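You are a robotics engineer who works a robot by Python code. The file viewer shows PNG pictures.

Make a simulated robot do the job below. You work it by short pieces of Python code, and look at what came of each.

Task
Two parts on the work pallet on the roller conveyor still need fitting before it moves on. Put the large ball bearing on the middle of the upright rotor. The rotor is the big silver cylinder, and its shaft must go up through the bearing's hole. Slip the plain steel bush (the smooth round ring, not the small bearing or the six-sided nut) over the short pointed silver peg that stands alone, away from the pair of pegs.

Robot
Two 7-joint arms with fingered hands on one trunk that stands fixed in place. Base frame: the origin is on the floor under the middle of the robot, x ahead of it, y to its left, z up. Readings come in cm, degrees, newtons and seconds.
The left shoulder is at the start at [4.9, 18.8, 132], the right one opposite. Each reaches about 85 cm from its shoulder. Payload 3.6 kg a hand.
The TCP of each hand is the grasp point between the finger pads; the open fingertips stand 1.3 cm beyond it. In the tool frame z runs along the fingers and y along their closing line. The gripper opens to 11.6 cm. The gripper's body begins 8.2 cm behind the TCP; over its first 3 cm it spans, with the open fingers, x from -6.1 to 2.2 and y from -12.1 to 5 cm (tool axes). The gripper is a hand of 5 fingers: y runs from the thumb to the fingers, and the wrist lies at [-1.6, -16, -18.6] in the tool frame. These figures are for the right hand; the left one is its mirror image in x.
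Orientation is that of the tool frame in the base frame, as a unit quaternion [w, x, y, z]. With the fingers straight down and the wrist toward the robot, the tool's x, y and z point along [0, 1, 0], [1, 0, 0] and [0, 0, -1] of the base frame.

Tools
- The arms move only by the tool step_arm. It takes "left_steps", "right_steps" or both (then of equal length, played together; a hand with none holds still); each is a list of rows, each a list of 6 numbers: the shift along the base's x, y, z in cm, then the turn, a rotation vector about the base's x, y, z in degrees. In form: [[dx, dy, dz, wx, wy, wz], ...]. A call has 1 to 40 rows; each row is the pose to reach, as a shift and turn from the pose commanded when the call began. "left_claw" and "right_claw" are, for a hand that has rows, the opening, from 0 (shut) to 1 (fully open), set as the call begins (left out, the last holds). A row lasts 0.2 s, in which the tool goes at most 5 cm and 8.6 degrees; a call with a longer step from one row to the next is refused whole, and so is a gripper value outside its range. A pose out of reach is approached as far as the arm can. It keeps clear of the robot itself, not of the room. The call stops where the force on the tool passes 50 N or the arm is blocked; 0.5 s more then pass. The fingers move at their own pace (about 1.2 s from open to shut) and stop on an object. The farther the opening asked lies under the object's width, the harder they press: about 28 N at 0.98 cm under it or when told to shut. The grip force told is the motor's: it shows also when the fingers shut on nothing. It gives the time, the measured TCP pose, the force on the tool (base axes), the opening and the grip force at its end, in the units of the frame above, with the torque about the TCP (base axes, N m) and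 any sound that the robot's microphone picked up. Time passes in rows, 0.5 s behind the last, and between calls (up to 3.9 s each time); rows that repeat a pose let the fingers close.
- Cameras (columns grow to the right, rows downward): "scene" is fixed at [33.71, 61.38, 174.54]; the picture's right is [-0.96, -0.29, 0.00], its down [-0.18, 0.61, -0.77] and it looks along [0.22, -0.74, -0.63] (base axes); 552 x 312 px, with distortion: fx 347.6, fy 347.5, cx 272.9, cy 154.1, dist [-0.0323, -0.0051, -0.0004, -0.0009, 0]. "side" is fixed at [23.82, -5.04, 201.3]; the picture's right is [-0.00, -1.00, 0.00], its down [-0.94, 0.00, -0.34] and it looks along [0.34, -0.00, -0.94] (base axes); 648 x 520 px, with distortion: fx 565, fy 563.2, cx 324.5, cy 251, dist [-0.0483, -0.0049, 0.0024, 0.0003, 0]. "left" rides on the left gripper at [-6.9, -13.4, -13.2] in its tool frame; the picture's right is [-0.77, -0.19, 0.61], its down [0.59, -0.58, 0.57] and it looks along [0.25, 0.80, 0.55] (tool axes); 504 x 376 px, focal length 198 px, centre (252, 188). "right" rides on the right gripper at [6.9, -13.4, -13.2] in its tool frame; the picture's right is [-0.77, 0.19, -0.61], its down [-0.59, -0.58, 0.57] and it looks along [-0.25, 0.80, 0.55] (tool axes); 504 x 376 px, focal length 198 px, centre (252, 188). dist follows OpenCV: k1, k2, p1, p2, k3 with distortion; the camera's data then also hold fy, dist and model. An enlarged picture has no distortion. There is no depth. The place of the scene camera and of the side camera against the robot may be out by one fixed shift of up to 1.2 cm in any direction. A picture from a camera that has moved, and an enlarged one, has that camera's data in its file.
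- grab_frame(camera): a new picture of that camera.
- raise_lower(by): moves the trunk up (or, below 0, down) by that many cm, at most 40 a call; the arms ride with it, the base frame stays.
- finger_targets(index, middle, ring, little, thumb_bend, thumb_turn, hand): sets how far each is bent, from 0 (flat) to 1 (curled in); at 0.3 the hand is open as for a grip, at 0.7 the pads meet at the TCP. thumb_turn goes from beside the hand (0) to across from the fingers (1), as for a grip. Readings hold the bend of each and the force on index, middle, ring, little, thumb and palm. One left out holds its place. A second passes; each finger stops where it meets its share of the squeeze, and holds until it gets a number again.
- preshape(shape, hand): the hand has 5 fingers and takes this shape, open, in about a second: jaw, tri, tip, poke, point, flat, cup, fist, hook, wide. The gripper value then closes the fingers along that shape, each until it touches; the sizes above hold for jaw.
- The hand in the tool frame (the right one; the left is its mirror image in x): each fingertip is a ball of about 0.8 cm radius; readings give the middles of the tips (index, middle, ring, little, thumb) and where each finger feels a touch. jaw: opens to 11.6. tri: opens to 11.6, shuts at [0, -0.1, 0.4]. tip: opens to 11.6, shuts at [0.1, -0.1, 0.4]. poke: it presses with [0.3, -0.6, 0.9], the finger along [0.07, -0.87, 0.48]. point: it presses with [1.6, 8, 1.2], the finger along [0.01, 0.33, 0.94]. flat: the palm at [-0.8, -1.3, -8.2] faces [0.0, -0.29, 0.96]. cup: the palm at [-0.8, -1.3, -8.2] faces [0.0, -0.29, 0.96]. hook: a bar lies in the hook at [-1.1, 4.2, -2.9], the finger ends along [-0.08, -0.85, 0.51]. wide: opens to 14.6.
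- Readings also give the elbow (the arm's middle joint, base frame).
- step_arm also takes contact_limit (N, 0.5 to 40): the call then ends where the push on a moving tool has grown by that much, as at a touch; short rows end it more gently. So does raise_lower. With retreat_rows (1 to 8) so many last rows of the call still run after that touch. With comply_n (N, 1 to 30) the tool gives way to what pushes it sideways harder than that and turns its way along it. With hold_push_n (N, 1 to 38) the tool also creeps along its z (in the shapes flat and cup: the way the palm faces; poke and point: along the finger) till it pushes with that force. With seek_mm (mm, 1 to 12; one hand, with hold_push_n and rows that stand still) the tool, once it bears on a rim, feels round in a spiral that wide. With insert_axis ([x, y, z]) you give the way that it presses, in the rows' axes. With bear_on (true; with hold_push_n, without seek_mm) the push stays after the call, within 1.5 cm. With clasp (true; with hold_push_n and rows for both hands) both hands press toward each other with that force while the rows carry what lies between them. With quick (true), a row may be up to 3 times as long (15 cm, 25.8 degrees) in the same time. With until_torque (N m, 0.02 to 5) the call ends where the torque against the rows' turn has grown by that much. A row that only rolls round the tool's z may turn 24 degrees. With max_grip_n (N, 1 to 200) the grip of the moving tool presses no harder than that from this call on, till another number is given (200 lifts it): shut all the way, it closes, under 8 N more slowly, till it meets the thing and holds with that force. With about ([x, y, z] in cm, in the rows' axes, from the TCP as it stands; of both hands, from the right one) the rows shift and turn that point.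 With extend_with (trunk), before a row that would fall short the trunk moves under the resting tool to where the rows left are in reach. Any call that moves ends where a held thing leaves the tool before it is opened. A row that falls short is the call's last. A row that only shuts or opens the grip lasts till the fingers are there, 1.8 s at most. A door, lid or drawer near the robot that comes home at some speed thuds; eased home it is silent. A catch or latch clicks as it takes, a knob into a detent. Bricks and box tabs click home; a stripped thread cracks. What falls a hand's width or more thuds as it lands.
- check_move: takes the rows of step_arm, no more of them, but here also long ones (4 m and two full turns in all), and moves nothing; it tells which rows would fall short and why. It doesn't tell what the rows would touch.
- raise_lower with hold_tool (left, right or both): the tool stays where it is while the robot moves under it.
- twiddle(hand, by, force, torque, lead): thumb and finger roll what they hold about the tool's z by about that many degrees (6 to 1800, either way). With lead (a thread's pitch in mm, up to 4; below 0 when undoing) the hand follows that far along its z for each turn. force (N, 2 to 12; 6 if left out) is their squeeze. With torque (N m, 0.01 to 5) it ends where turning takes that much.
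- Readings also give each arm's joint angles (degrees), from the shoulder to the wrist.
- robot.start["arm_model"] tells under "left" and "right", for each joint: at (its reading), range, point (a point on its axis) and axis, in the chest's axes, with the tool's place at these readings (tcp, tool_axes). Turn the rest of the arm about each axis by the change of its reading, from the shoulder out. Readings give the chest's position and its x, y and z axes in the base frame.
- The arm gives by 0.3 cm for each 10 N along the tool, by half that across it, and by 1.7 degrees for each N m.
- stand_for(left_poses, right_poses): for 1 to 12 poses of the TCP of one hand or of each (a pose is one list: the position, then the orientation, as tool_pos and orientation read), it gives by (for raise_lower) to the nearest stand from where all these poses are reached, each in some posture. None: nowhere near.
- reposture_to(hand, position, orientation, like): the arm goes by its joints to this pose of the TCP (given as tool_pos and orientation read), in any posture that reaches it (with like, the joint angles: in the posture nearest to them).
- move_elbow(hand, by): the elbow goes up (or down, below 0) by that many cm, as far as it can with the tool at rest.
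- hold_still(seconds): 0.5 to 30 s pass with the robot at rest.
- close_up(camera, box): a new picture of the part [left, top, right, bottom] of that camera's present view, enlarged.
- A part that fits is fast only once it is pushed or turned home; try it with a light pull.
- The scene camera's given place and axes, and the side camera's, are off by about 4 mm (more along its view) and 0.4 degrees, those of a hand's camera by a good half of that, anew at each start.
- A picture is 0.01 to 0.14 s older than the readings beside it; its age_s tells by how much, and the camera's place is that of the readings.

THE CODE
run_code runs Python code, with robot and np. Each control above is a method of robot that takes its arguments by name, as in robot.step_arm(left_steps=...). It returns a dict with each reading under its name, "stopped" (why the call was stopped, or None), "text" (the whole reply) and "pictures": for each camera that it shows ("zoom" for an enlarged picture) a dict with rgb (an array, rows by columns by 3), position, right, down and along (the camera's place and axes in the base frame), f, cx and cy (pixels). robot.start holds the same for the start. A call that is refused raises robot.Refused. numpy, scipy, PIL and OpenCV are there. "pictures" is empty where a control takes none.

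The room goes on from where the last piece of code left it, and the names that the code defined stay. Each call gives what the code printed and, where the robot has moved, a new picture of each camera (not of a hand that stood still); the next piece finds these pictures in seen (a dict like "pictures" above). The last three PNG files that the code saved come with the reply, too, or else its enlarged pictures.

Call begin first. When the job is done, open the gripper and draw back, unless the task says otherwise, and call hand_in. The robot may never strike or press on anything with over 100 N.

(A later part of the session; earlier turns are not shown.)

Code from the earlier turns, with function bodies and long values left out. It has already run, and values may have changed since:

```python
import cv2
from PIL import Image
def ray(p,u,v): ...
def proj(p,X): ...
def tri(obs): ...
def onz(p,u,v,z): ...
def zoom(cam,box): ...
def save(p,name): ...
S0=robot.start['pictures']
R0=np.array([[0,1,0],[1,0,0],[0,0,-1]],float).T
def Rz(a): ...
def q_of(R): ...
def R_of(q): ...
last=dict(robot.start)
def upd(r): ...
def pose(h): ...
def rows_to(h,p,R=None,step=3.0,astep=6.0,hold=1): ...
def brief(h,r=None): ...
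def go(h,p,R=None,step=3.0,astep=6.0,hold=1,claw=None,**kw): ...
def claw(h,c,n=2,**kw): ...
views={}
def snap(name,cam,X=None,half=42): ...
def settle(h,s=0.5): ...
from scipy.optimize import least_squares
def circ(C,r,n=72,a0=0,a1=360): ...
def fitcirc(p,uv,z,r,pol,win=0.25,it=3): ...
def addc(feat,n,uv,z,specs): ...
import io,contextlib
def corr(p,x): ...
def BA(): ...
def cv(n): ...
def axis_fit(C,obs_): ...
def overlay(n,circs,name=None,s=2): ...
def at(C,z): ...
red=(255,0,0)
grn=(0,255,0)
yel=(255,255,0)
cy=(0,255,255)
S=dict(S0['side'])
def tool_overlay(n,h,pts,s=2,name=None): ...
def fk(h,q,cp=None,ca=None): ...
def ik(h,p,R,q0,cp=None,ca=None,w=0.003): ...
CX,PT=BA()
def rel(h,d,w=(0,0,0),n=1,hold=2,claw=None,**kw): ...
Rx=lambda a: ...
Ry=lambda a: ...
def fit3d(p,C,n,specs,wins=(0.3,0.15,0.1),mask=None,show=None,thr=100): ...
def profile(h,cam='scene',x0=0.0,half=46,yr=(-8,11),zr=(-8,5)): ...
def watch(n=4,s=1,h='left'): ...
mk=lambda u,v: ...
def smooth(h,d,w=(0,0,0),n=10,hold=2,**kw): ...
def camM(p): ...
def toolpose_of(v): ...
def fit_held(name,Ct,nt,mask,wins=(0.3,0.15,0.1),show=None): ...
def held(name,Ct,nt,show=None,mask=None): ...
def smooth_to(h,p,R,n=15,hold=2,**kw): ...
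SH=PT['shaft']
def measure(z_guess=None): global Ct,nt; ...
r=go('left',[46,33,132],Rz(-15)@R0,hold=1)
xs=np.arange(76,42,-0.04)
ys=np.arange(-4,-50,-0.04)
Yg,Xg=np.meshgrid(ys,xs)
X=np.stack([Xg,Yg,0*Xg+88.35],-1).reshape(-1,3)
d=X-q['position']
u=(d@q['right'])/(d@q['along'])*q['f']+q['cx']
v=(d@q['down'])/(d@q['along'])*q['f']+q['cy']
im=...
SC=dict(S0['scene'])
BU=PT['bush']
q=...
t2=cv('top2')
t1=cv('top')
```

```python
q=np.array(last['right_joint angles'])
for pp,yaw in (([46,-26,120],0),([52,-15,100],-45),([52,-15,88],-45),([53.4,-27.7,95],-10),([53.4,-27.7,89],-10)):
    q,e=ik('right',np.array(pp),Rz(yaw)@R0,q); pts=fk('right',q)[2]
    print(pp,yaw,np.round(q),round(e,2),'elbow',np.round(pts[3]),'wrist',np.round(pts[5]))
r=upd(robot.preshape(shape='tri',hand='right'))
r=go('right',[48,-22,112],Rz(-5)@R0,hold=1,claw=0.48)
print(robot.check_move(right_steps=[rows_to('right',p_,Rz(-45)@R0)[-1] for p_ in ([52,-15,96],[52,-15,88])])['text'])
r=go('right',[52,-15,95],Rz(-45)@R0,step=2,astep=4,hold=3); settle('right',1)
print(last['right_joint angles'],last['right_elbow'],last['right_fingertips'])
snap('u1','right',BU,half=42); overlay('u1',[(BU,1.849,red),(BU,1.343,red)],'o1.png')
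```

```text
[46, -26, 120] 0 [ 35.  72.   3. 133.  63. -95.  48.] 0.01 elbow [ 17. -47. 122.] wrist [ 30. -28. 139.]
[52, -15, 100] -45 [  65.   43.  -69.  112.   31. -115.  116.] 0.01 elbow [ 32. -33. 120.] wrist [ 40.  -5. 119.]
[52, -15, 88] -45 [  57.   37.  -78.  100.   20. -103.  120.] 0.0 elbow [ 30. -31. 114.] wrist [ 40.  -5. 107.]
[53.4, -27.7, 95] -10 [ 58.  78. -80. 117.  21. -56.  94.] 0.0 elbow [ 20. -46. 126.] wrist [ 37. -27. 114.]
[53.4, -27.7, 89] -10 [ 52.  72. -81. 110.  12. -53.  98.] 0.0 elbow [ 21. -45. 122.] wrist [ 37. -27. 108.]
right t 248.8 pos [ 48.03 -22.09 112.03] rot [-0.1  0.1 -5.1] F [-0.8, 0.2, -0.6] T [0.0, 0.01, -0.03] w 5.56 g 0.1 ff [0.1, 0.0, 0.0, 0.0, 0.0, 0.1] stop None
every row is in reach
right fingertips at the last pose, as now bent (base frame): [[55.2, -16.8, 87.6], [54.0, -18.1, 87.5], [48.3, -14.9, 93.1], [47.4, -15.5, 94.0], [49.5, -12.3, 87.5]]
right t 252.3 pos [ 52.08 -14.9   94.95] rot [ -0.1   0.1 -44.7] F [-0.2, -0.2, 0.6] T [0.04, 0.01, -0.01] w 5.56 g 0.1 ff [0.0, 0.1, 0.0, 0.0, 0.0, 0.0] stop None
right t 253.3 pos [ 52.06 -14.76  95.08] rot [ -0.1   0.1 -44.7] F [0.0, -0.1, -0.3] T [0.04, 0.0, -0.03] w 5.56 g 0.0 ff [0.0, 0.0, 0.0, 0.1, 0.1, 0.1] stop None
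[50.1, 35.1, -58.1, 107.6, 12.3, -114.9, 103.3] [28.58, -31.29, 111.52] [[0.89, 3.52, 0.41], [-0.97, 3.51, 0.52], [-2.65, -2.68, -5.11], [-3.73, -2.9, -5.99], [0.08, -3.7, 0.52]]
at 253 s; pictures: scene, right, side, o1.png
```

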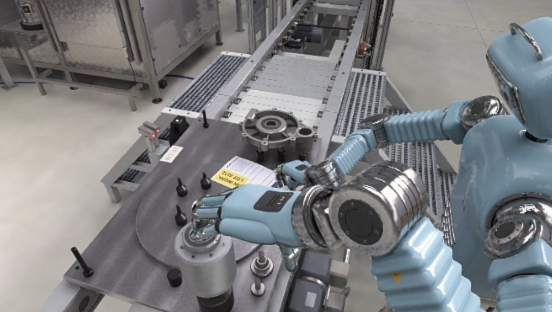

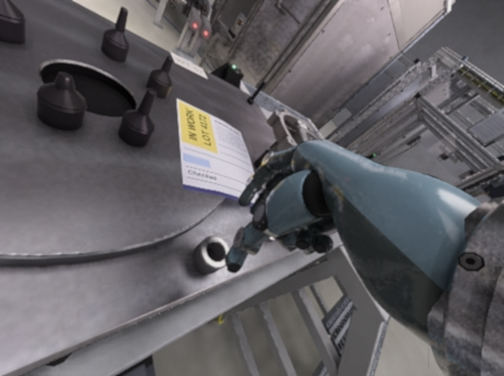

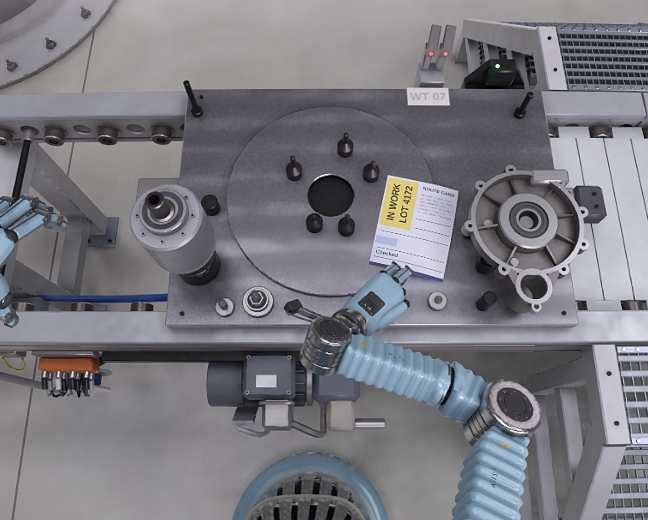

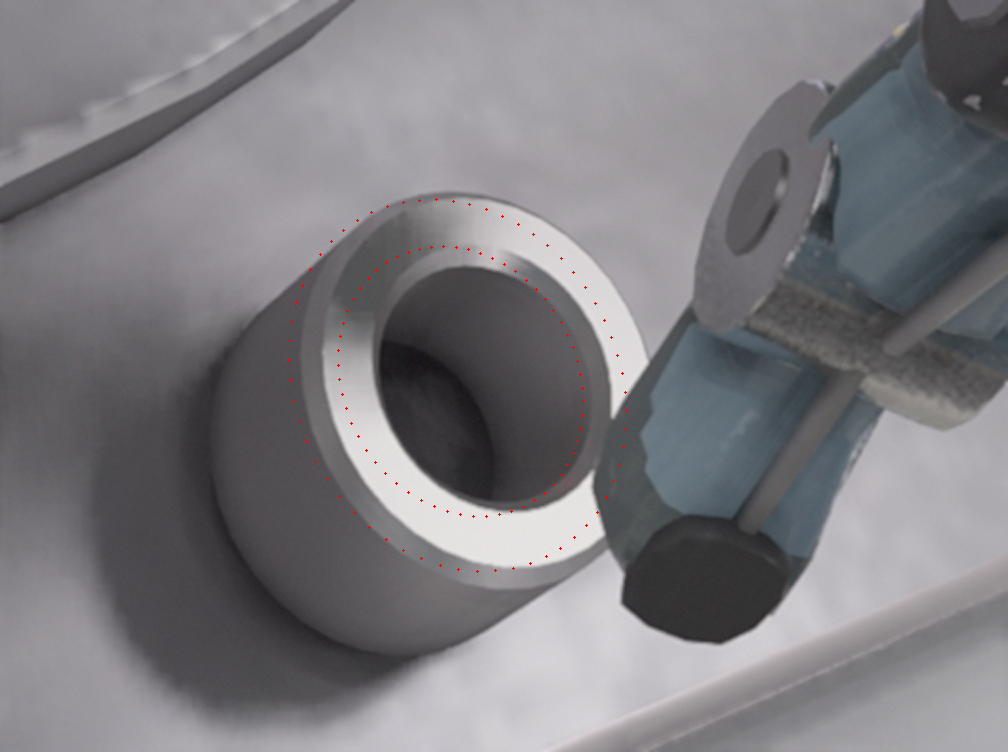

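```python
with contextlib.redirect_stdout(io.StringIO()) as so:
    addc('bush','u1',(246,188),88.75,[(1.33,1),(1.84,-1)])
    CXo,PTo=CX,PT
    CX,PT=BA()
L=so.getvalue().splitlines(); print('\n'.join([l for l in L if 'u1' in l or 'r1_' in l or 'r2_' in l or 'r3_' in l or 'l4' in l]+L[-10:]))
BU=PT['bush'];TP=PT['tip']
overlay('u1',[(BU,1.849,red),(BU,1.343,red)],'o1.png')
print(toolpose_of(views['u1'])[0], views['u1']['position']-pose('right')[1]@np.array([6.9,-13.4,-13.2]))
```

```text
bush u1 [247.5 187. ] [(np.float64(1.328), np.float64(0.005), 83), (np.float64(1.839), np.float64(0.005), 87)]
bear r1_bear [-0.2 -0.5] -0.007
bear r2_bear [0.6 0.1] -0.008
bear r3_bear [0.1 0.4] 0.001
bush r1_bush [ 0.  -0.3] -0.005
bush r2_bush [0.8 0. ] -0.005
bush r3_bush [-0.7  0.1] 0.003
bear l4_bear [-0.5  0.1] 0.031
bush u1 [-0.7  0.2] -0.006
tip r1_peg [0.6 1.4] 0
tip r2_peg [-0.4 -0.4] 0
tip r3_peg [-0.  -0.1] 0
pc r1_peg [1.1 0. ] 0
pc r2_peg [-1.9  0.2] 0
pc r3_peg [ 1.5 -0.4] 0
side [-0.24 -0.1   0.86 -0.09 -0.18 -0.01]
scene [-0.32  0.47  0.13  0.04 -0.08 -0.01]
left [ 0.14 -0.2  -0.14 -0.05  0.07 -0.38]
right [ 0.23  0.18  0.02 -0.01  0.24  0.1 ]
bear [61.84 -4.09 90.07] [0.06 0.06 0.24] 3.455719967963383
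bush [ 51.82 -15.09  88.75] [0.07 0.06 0.24] 1.8454066380507304
shaft [ 61.49  22.26 119.84] [0.11 0.06 0.25] 0.8872159155545715
recess [ 61.48  22.26 113.33] [0.1  0.06 0.26] 3.588270064144685
tip [ 53.25 -27.72  90.11] [0.08 0.07 0.24] None
pc [ 57.41 -29.23  86.76] [0.09 0.08 0.25] None
[ 51.95544042 -14.89146229  94.94126996] [ 51.97287645 -14.96148707  95.03244542]
at 253 s; pictures: o1.png
```

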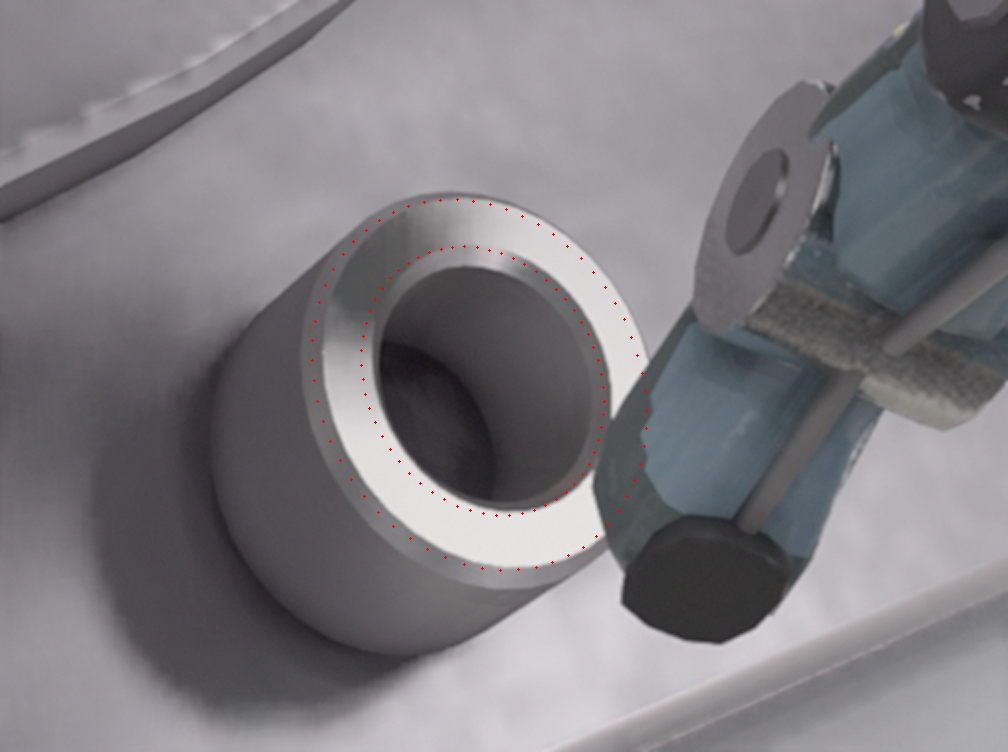

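```python
r=rel('right',[-0.15,-0.17,-4],n=4,hold=2)
r=rel('right',[0,0,-3.1],n=21,hold=2,contact_limit=2.5); print(r.get('right_touch'),r['right_fingertips'])
snap('u2','right',BU,half=42); overlay('u2',[(BU,1.849,red),(BU,1.343,red)],'o1.png')
print(views['u2']['position']-toolpose_of(views['u2'])[1]@np.array([6.9,-13.4,-13.2]))
```

```text
right t 254.6 pos [ 51.85 -15.12  91.02] rot [ -0.1   0.1 -44.7] F [0.4, -0.4, 0.4] T [-0.04, 0.01, -0.02] w 5.56 g 0.0 ff [0.0, 0.1, 0.0, 0.1, 0.0, 0.0] stop None
right t 259.4 pos [ 51.94 -15.18  87.86] rot [ -0.1   0.1 -44.7] F [-0.5, 0.1, 0.5] T [0.01, 0.03, -0.01] w 5.56 g 0.0 ff [0.0, 0.0, 0.0, 0.0, 0.1, 0.0] stop None
None [[0.89, 3.52, 0.41], [-0.97, 3.51, 0.52], [-2.65, -2.68, -5.11], [-3.73, -2.9, -5.99], [0.08, -3.7, 0.52]]
[ 51.93037561 -15.26194688  88.06815669]
at 259 s; pictures: scene, right, side, o1.png
```

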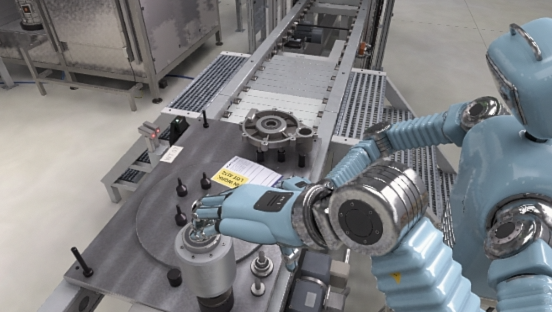

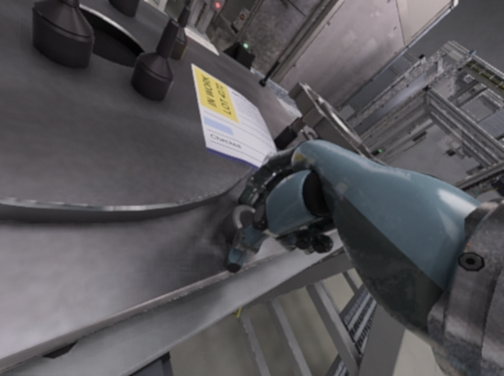

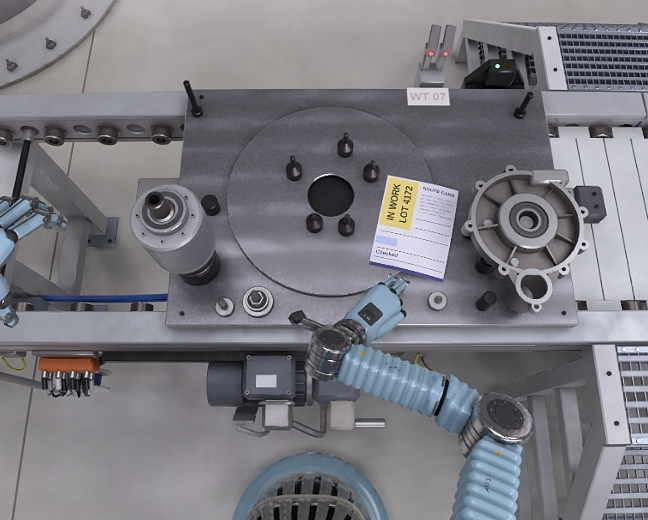

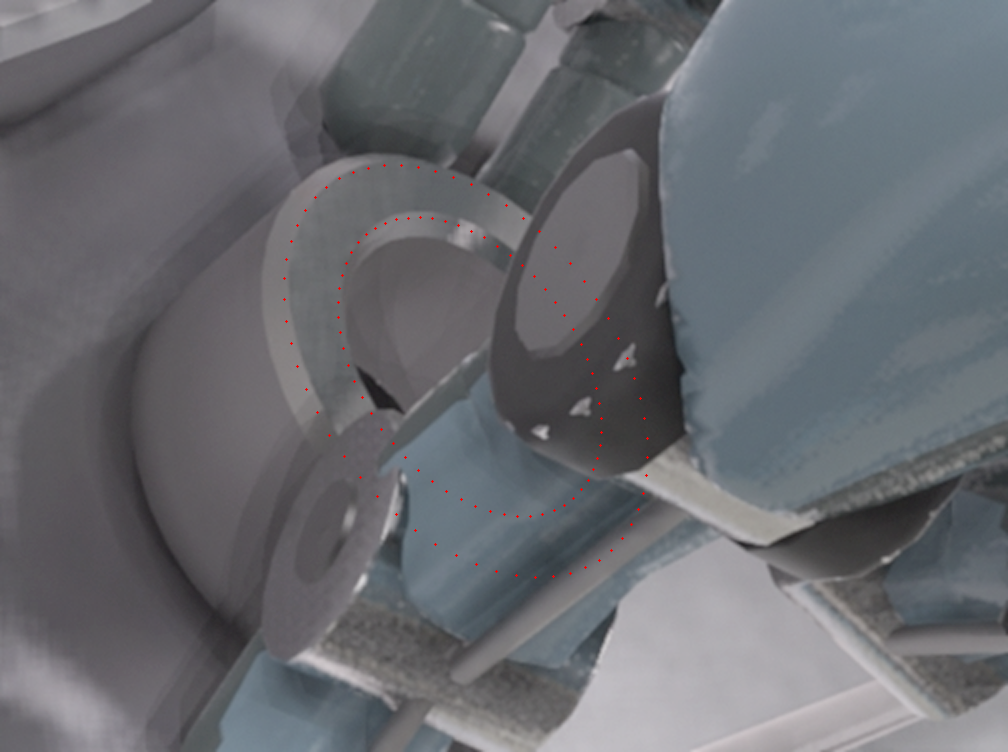

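```python
r=rel('right',[-0.08,0.1,0.17],n=1,hold=2)
r=claw('right',0.39,n=3)
r=claw('right',0.0,n=8,max_grip_n=15); print(r.get('right_touch'),r['right_fingertips'])
if 3.3<r['right_gripper_width']<4.4:
    r=smooth('right',[0,0,1.2],n=8,hold=4); print(r.get('right_touch'),r.get('right_mean force'))
US=[(1.335,1),(1.845,-1)]
snap('u3','right',BU+[0,0,1.2],half=42); save(views['u3'],'o1.png')
```

```text
right t 260.1 pos [ 51.71 -14.95  88.05] rot [ -0.1   0.1 -44.7] F [0.0, -0.1, 0.2] T [-0.03, -0.01, -0.02] w 5.56 g 0.1 ff [0.1, 0.0, 0.0, 0.1, 0.0, 0.0] stop None
right t 261.3 pos [ 51.71 -14.94  88.05] rot [ -0.1   0.1 -44.7] F [0.4, 0.1, 0.4] T [0.02, 0.02, 0.02] w 4.59 g 0.1 ff [0.0, 0.0, 0.0, 0.0, 0.1, 0.0] stop None
right t 263.6 pos [ 51.7  -14.95  88.08] rot [ -0.1  -0.1 -44.7] F [0.0, 0.3, 0.5] T [-0.03, -0.04, -0.01] w 3.79 g 15.7 ff [7.5, 7.2, 0.0, 0.1, 14.9, 0.1] stop None
[[0.78, 2.19, 0.43], [-0.73, 2.09, 0.39], None, None, [0.15, -1.67, -0.84]] [[0.88, 2.65, 0.4], [-0.92, 2.58, 0.51], [-2.55, -2.65, -6.38], [-3.79, -2.68, -7.12], [0.05, -2.6, 0.5]]
right t 266.3 pos [ 51.8  -15.02  89.38] rot [ -0.1   0.1 -44.7] F [-0.1, -0.6, -0.9] T [-0.01, 0.01, 0.01] w 3.78 g 15.6 ff [7.6, 6.9, 0.1, 0.0, 14.3, 0.0] stop None
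[[0.84, 2.19, 0.46], [-0.69, 2.12, 0.39], None, None, [0.09, -1.69, -0.78]] [0.04, -0.18, -1.14]
at 266 s; pictures: scene, right, side, o1.png
```

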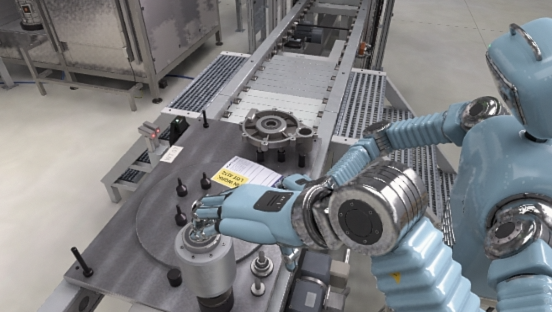

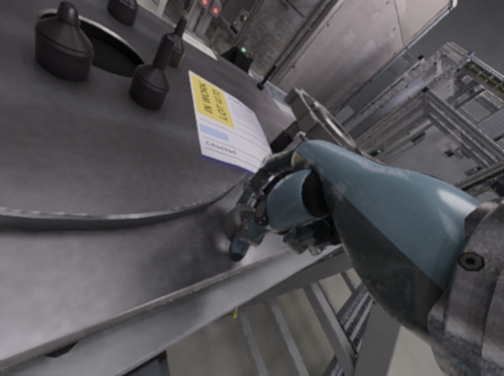

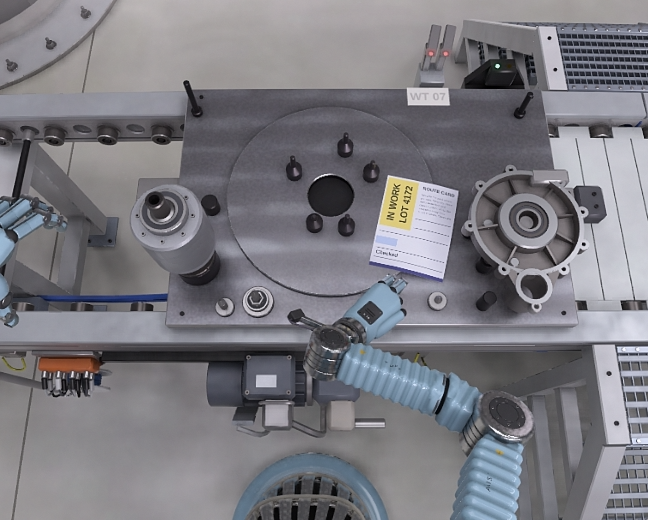

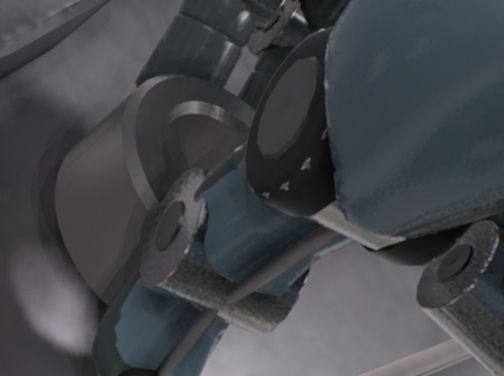

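```python
r=smooth('right',[0,0,5],n=10,hold=1)
r=smooth_to('right',[53.2,-27.7,95],Rz(-8)@R0,n=20,hold=3); print(r.get('right_touch'),r['right_elbow'])
r=go('left',[48,8,130],Rz(-25)@R0,hold=0)
r=go('left',[55,0,102],Rz(-35)@R0,hold=3); settle('right',1)
p,R=pose('right')
snap('v_l','left',p+[0,0,-2],half=42);snap('v_sc','scene',p+[0,0,-2],half=46);snap('v_s','side',p+[0,0,-2],half=54);snap('v_r','right',p+[0,0,-2.5],half=45)
def up(n,s=2,g=0.7):
    im=cv2.resize(np.asarray(views[n]['rgb']).astype(np.uint8),None,fx=s,fy=s,interpolation=cv2.INTER_CUBIC); return (255*(im/255.)**g).astype(np.uint8)
save(up('v_l'),'o1.png');save(up('v_sc'),'o2.png');save(up('v_r'),'o3.png')
```

```text
right t 268.6 pos [ 51.94 -15.    94.22] rot [ -0.1   0.1 -44.7] F [0.6, 0.2, -1.8] T [0.02, -0.04, 0.01] w 3.78 g 14.4 ff [8.0, 6.6, 0.1, 0.0, 14.6, 0.1] stop None
right t 273.3 pos [ 53.12 -27.8   95.01] rot [-0.1  0.1 -8.4] F [0.1, -0.2, -2.2] T [0.04, 0.01, -0.01] w 3.01 g 15.2 ff [7.4, 7.2, 0.0, 0.0, 14.0, 0.0] stop None
[[0.81, 2.2, 0.35], [-0.69, 2.09, 0.46], None, None, [0.07, -1.57, -0.81]] [17.55, -46.86, 121.16]
left t 275.7 pos [ 47.77   7.85 129.86] rot [ -0.3   0.2 -24.7] F [-0.1, 0.2, 0.8] T [-0.05, -0.01, 0.01] w 11.59 g 0.1 ff [0.0, 0.0, 0.0, 0.1, 0.0, 0.1] stop None
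left t 278.4 pos [5.5130e+01 1.0000e-02 1.0184e+02] rot [  0.2   0.3 -34.8] F [-0.2, 0.7, 0.1] T [0.0, 0.01, 0.03] w 11.59 g 0.1 ff [0.1, 0.0, 0.0, 0.0, 0.0, 0.0] stop None
right t 279.4 pos [ 53.13 -27.81  95.  ] rot [-0.1  0.1 -8.4] F [0.3, 0.0, -1.7] T [0.0, 0.01, -0.04] w 3.58 g 15.0 ff [7.8, 7.2, 0.0, 0.0, 15.7, 0.0] stop None
at 279 s; pictures: scene, right, left, side, o1.png, o2.png, o3.png
```

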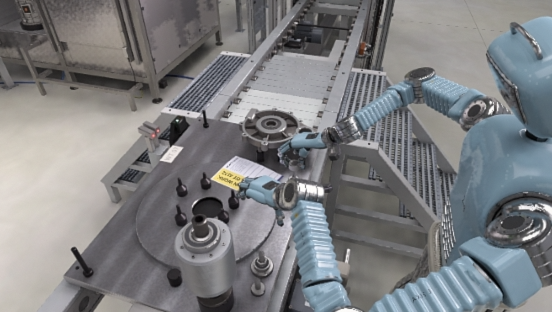

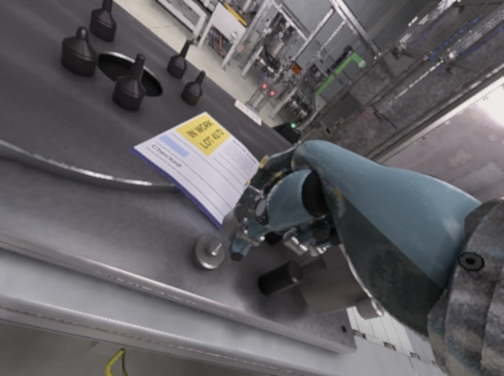

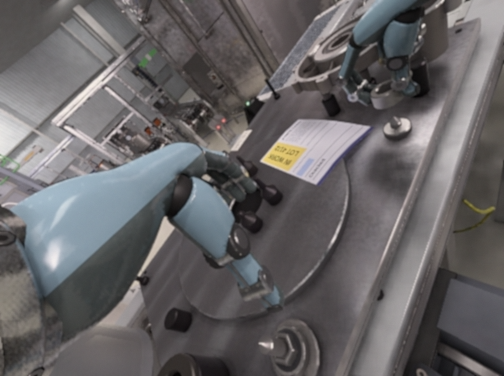

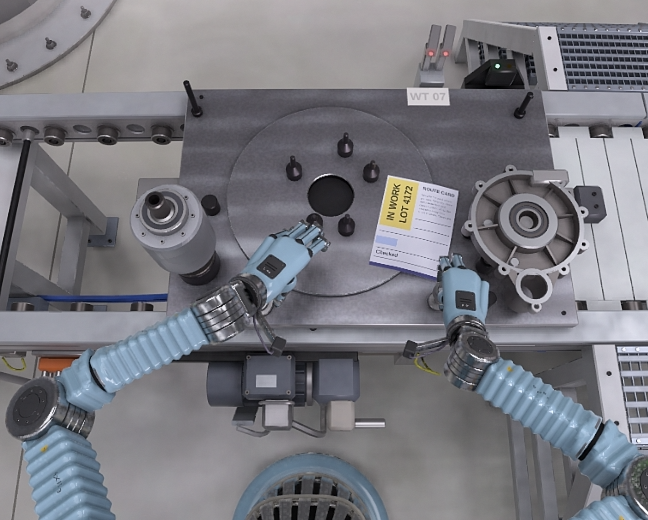

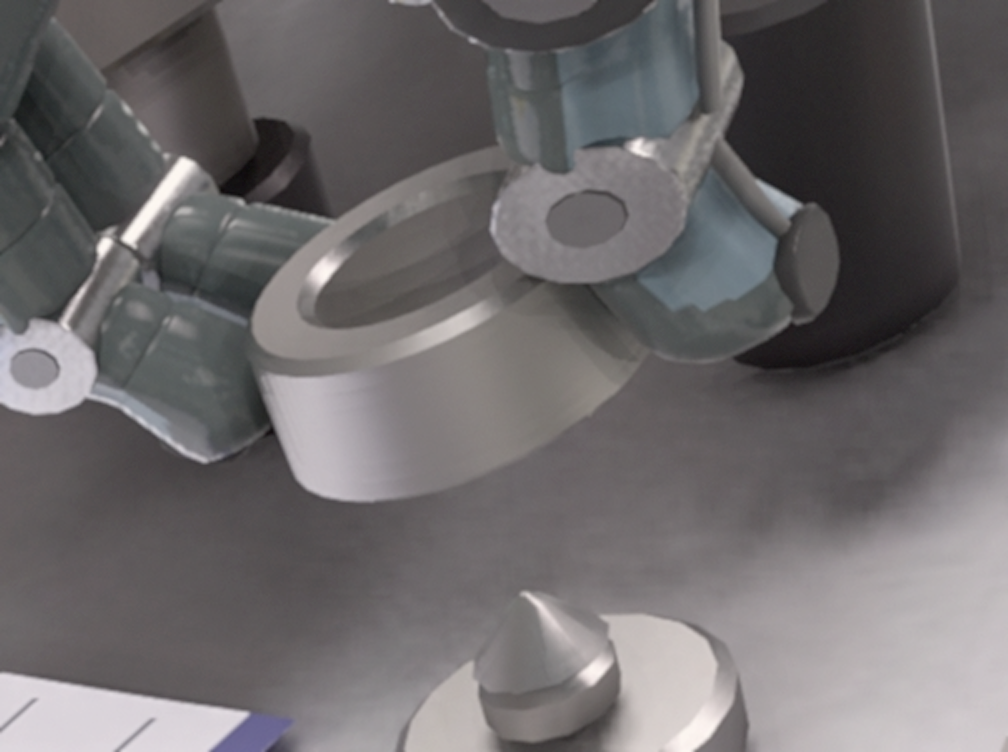

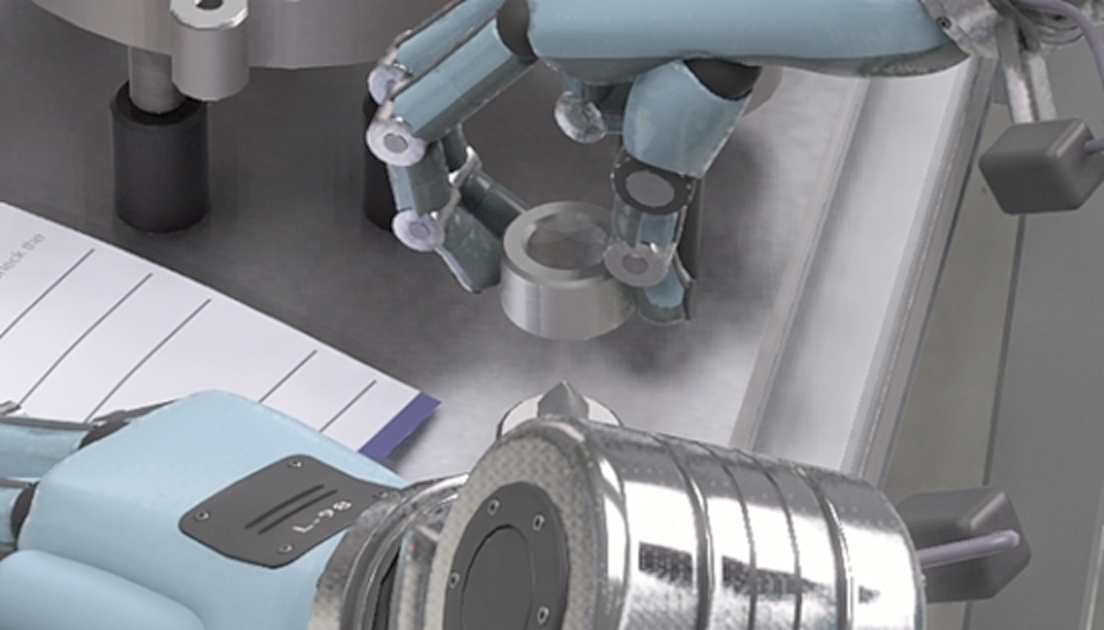

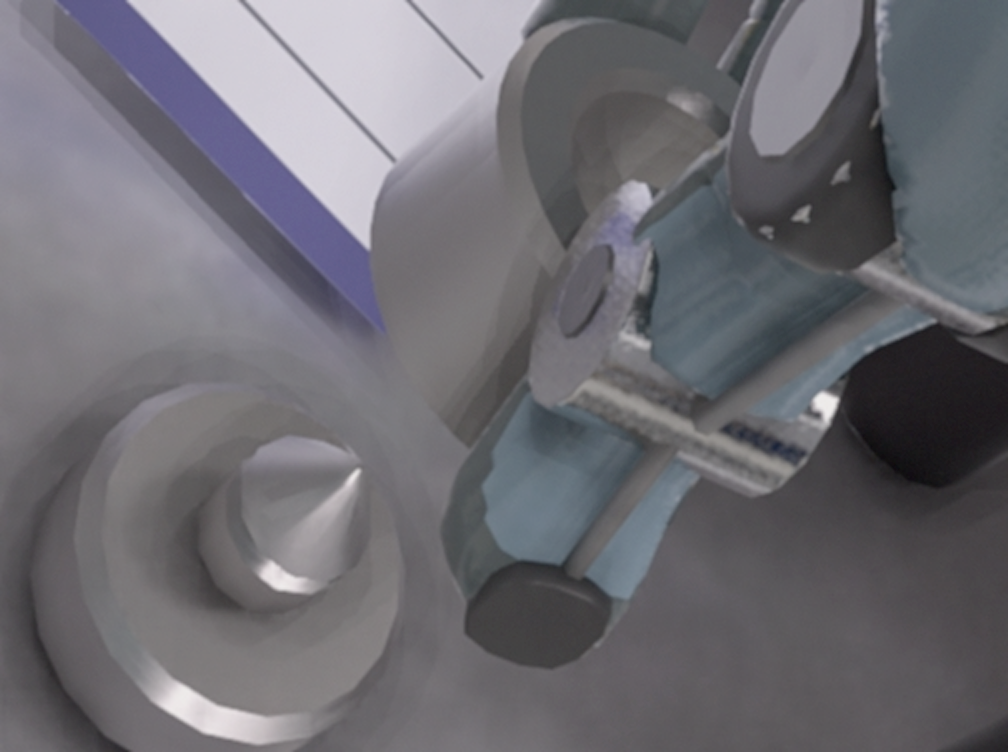

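```python
def ring_pts(C,n,r,dz,N=360):
    n=n/np.linalg.norm(n);e1=np.cross([0,1,0],n);e1/=np.linalg.norm(e1);e2=np.cross(n,e1);t=np.linspace(0,2*np.pi,N,endpoint=False)
    return C+n*dz+r*(np.cos(t)[:,None]*e1+np.sin(t)[:,None]*e2)
def dist_curve(Q,u):
    A=Q;B=np.roll(Q,-1,0);d=B-A;t=np.clip(((u-A)*d).sum(1)/(d*d).sum(1),0,1);e=u-(A+t[:,None]*d);i=np.argmin((e*e).sum(1))
    return np.sign(d[i,0]*e[i,1]-d[i,1]*e[i,0])*np.linalg.norm(e[i])
def fit_bush(E,C0):
    def f(x):
        out=[]
        for nme,r,dz,pts in E:
            Q=proj(cv(nme),ring_pts(x[:3],np.array([x[3],x[4],1.]),r,dz)); out+=[dist_curve(Q,(np.array(u)+.5)/2-.5) for u in pts]
        return np.array(out)
    s=least_squares(f,np.r_[C0,0,0],loss='soft_l1'); print(np.round(s.x[:3],2),np.round(np.degrees(s.x[3:]),1),np.round(s.fun,1)); return s.x[:3],np.array([s.x[3],s.x[4],1.])
def draw_bush(nme,C,n):
    im=up(nme);q=cv(nme)
    for r,dz,col in ((2,-0.15,red),(2,-1.95,grn),(1.2,-0.15,yel)):
        for w in proj(q,ring_pts(C,n,r,dz,60)): cv2.circle(im,(int((w[0]+.5)*2),int((w[1]+.5)*2)),1,col,-1)
    w=proj(q,TP)[0];cv2.circle(im,(int((w[0]+.5)*2),int((w[1]+.5)*2)),3,cy,1)
    return im
E=[('v_l',2,-1.95,[(320,496),(370,501),(430,494),(500,468),(560,436),(610,398)]),('v_l',2,-0.15,[(270,372),(300,376),(350,375),(410,360)]),
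('v_l',1.2,-0.15,[(318,303),(350,262),(400,225),(450,200)]),('v_l',1.845,0,[(280,268),(340,218),(400,182),(460,157)]),
('v_sc',2,-1.95,[(510,320),(530,333),(565,339),(600,335),(625,322)]),('v_sc',1.845,0,[(520,215),(545,204),(575,201),(600,206)]),
('v_r',2,-1.95,[(372,235),(380,305),(405,370),(440,420)]),('v_r',1.845,0,[(523,100),(530,165),(555,230)])]
Cb,nb=fit_bush(E,np.array([53.4,-27.8,95.7]))
print('tip',TP,tri([(cv('v_l'),263.5,296),(cv('v_sc'),282,190.5),(cv('v_r'),180.5,233.5)]))
for i,nme in enumerate(('v_l','v_sc','v_r')): save(draw_bush(nme,Cb,nb),'o%d.png'%(i+1))
print(last['right_fingertips'],last['right_touch'])
```

```text
[ 53.5  -28.03  95.31] [ 0.5 -1.7] [ 2.8  2.8  3.6  2.2  1.4  0.7  1.3 -0.5 -0.3 -0.9  0.4 -1.2  0.3  2.4
  1.6  1.1  2.1  2.8  0.4  1.5  1.5  2.5  3.5 -1.9 -1.1  0.2  1.1  0.1
  0.2  0.8  0.5 -2.2 -6.4 -8.6]
tip [ 53.24564594 -27.71685798  90.10923244] (array([ 53.33247762, -28.00198371,  89.86316537]), [0.05, 0.08, 0.06])
[[0.92, 2.72, 0.43], [-0.98, 2.48, 0.48], [-2.65, -2.45, -6.48], [-3.79, -2.68, -7.12], [0.05, -2.59, 0.42]] [[0.82, 2.22, 0.43], [-0.8, 2.12, 0.47], None, None, [0.13, -1.6, -0.78]]
at 279 s; pictures: o1.png, o2.png, o3.png
```

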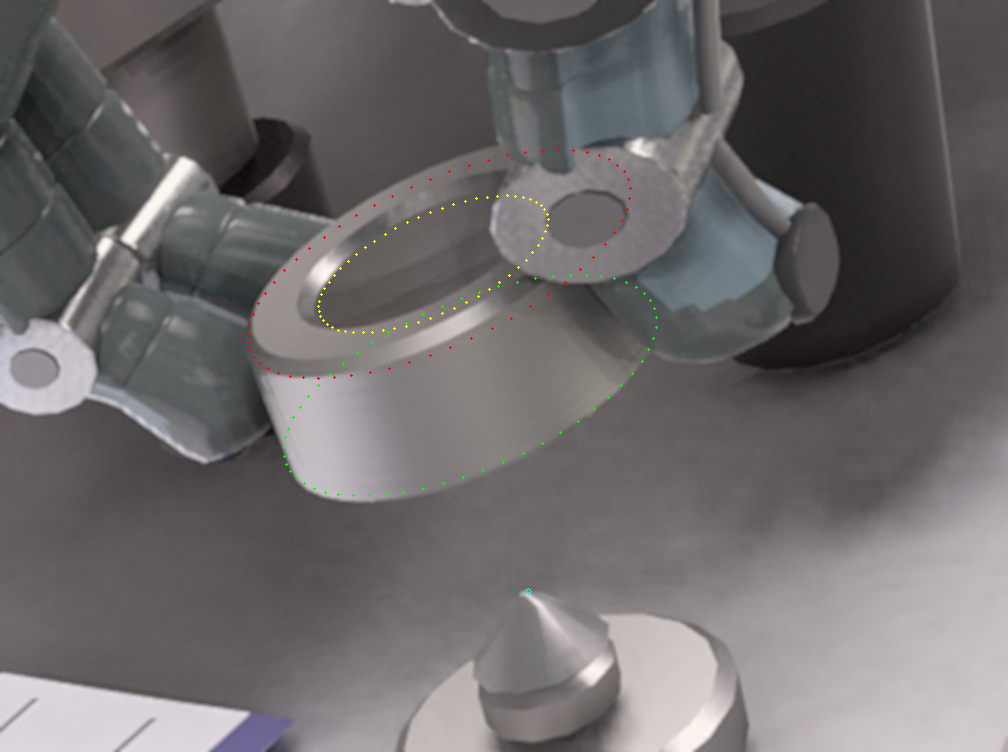

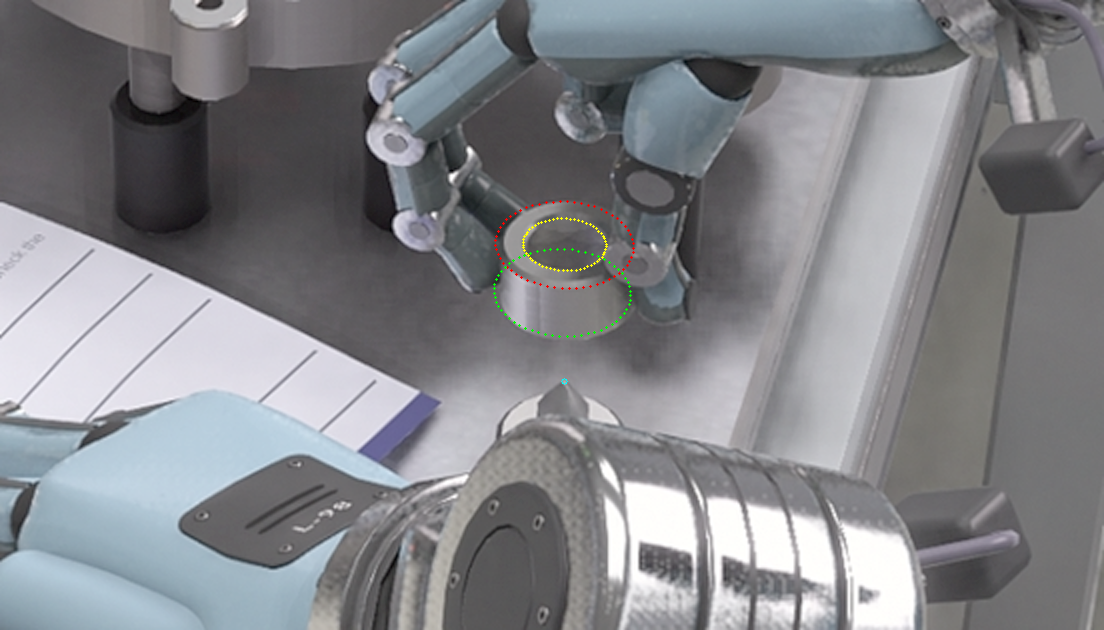

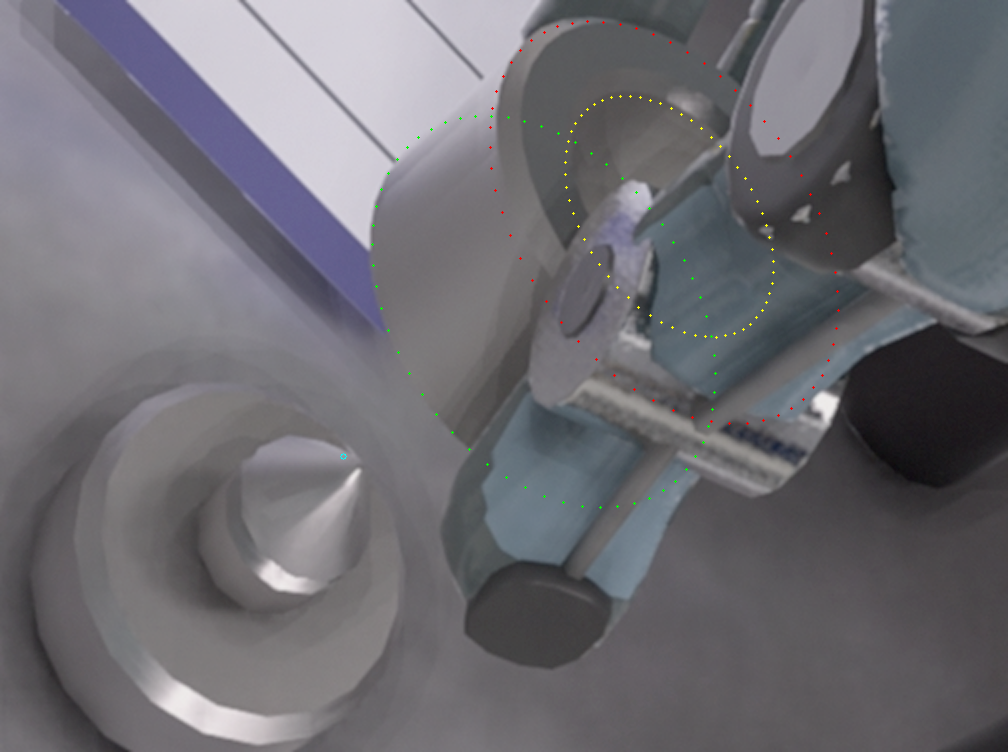

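```python
r=rel('right',[-0.17,0.03,-0.4],n=2,hold=1)
r=rel('right',[0,0,-2.9],n=15,hold=3,contact_limit=3); print(r.get('right_touch'))
p,R=pose('right')
snap('v_l','left',p+[0,0,-2],half=42);snap('v_sc','scene',p+[0,0,-2],half=46);snap('v_r','right',p+[0,0,-2.5],half=45)
Cb2=Cb+[-0.17,0.03,-3.3]
for i,nme in enumerate(('v_l','v_sc','v_r')): save(draw_bush(nme,Cb2,nb),'o%d.png'%(i+1))
```

```text
right t 280.2 pos [ 53.   -27.91  94.51] rot [-0.1  0.1 -8.4] F [0.7, 0.3, -1.3] T [-0.01, 0.01, -0.03] w 3.61 g 15.0 ff [8.0, 8.8, 0.0, 0.0, 16.1, 0.1] stop None
right t 284.0 pos [ 52.98 -27.64  91.7 ] rot [-0.1  0.1 -8.4] F [0.1, -0.1, -1.4] T [-0.01, 0.03, -0.01] w 3.61 g 15.1 ff [8.0, 8.0, 0.0, 0.1, 15.3, 0.0] stop None
[[0.77, 2.2, 0.35], [-0.69, 2.17, 0.35], None, None, [0.08, -1.67, -0.76]]
at 284 s; pictures: scene, right, side, o1.png, o2.png, o3.png
```

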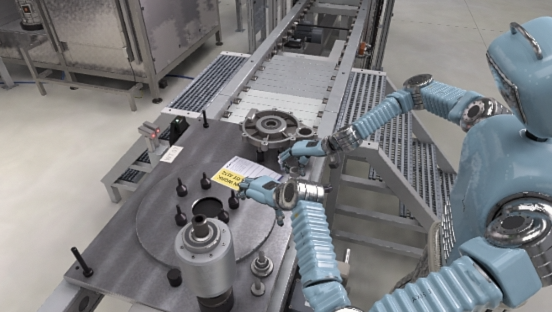

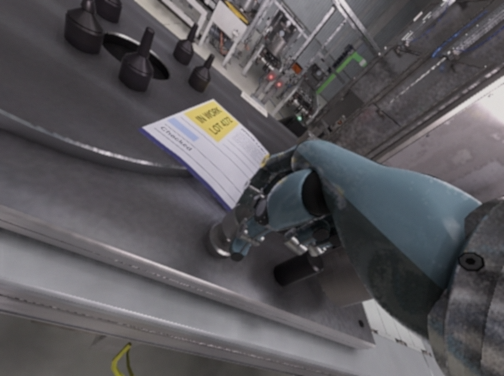

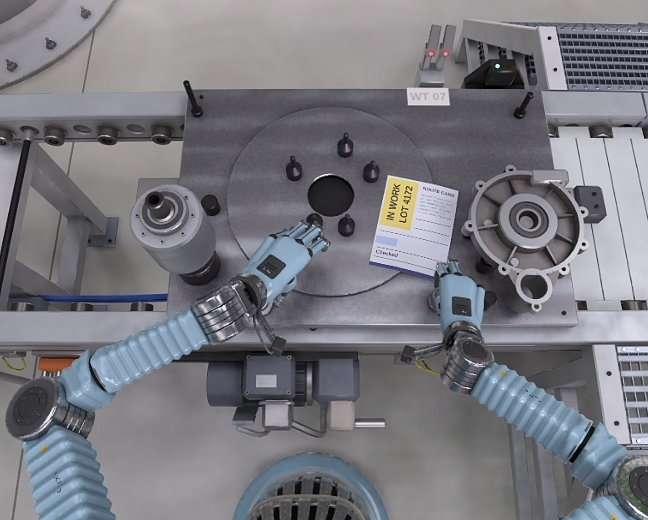

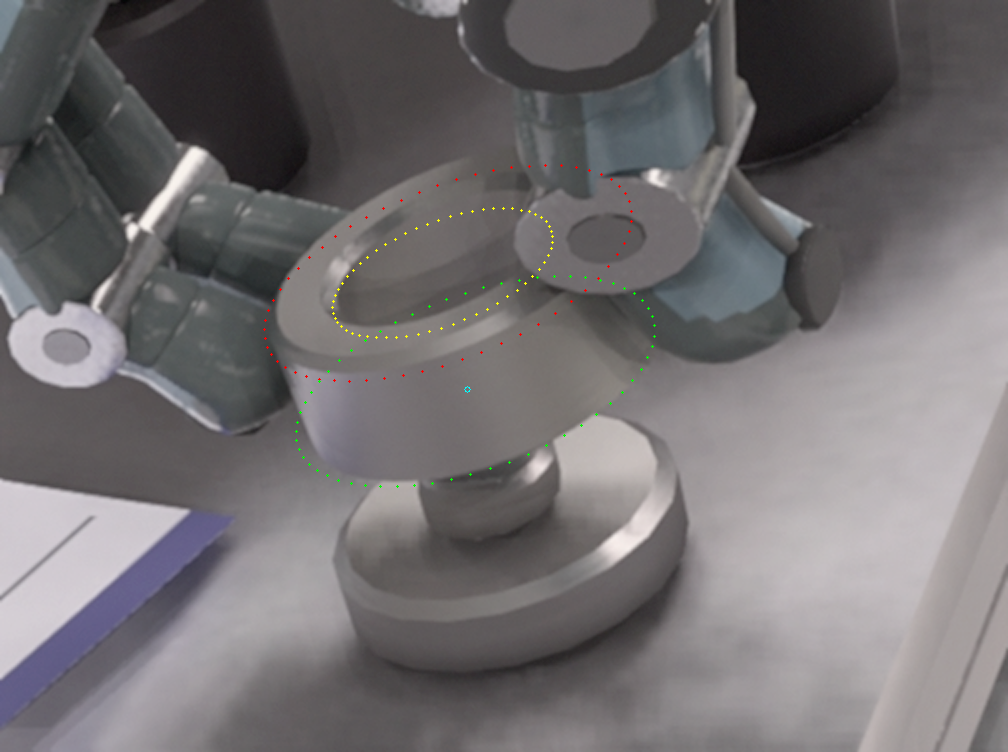

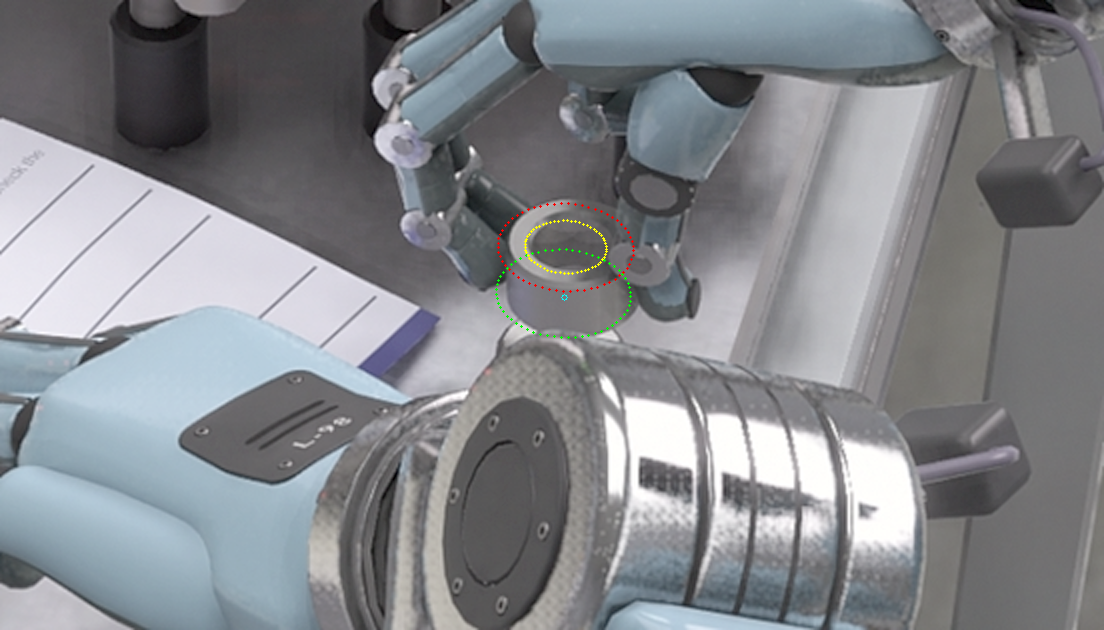

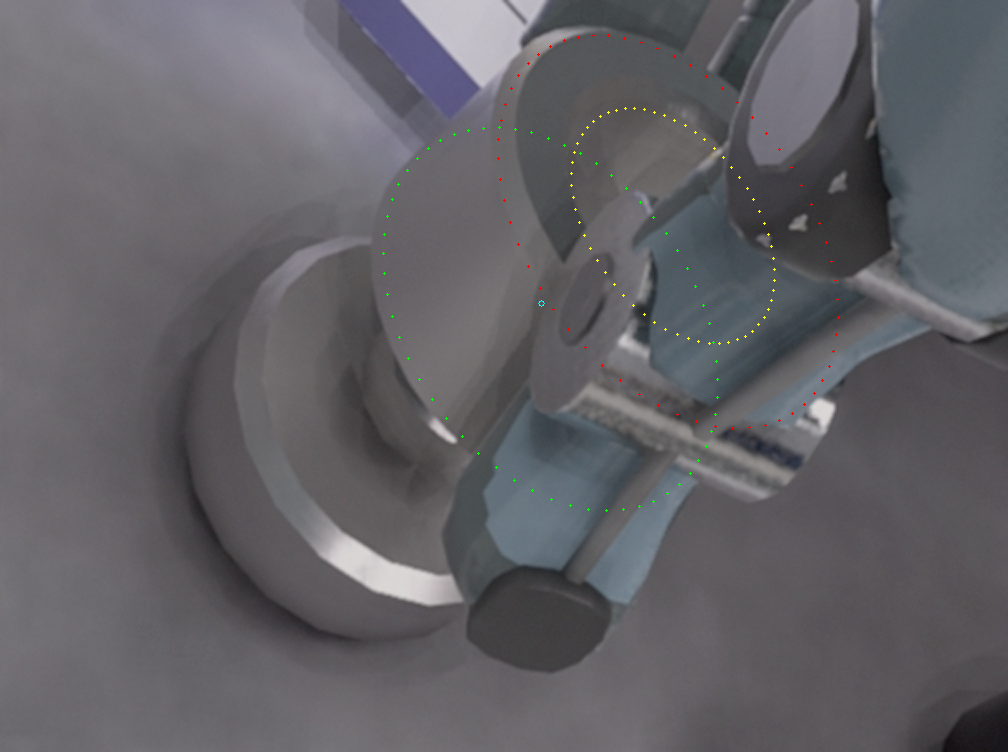

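```python
r=rel('right',[0.1,0,-0.2],n=1,hold=1)
r=rel('right',[0,0,-2.5],n=25,hold=3,contact_limit=3.5); print(r.get('right_touch'))
p,R=pose('right')
snap('v_l','left',p+[0,0,-1],half=42);snap('v_r','right',p+[0,0,-1.5],half=45)
save(up('v_l'),'o1.png');save(up('v_r'),'o2.png')
```

```text
right t 284.7 pos [ 53.02 -27.65  91.6 ] rot [-0.1  0.1 -8.4] F [0.5, 0.4, -0.9] T [-0.01, 0.03, -0.01] w 3.61 g 15.4 ff [8.0, 8.0, 0.1, 0.0, 15.4, 0.1] stop None
right t 289.9 pos [ 53.08 -27.76  89.56] rot [-0.1 -0.1 -8.4] F [-0.6, 0.5, 0.8] T [0.0, -0.02, -0.01] w 3.61 g 15.3 ff [8.5, 6.3, 0.0, 0.0, 15.6, 0.0] stop stopped in row 24 (right hand): the force on the tool changed by as much as was asked; the commanded pose now lies on the row's line, as far along as the tool got
[[0.81, 2.17, 0.48], [-0.79, 2.08, 0.42], None, None, [0.2, -1.72, -0.76]]
at 290 s; pictures: scene, right, side, o1.png, o2.png
```

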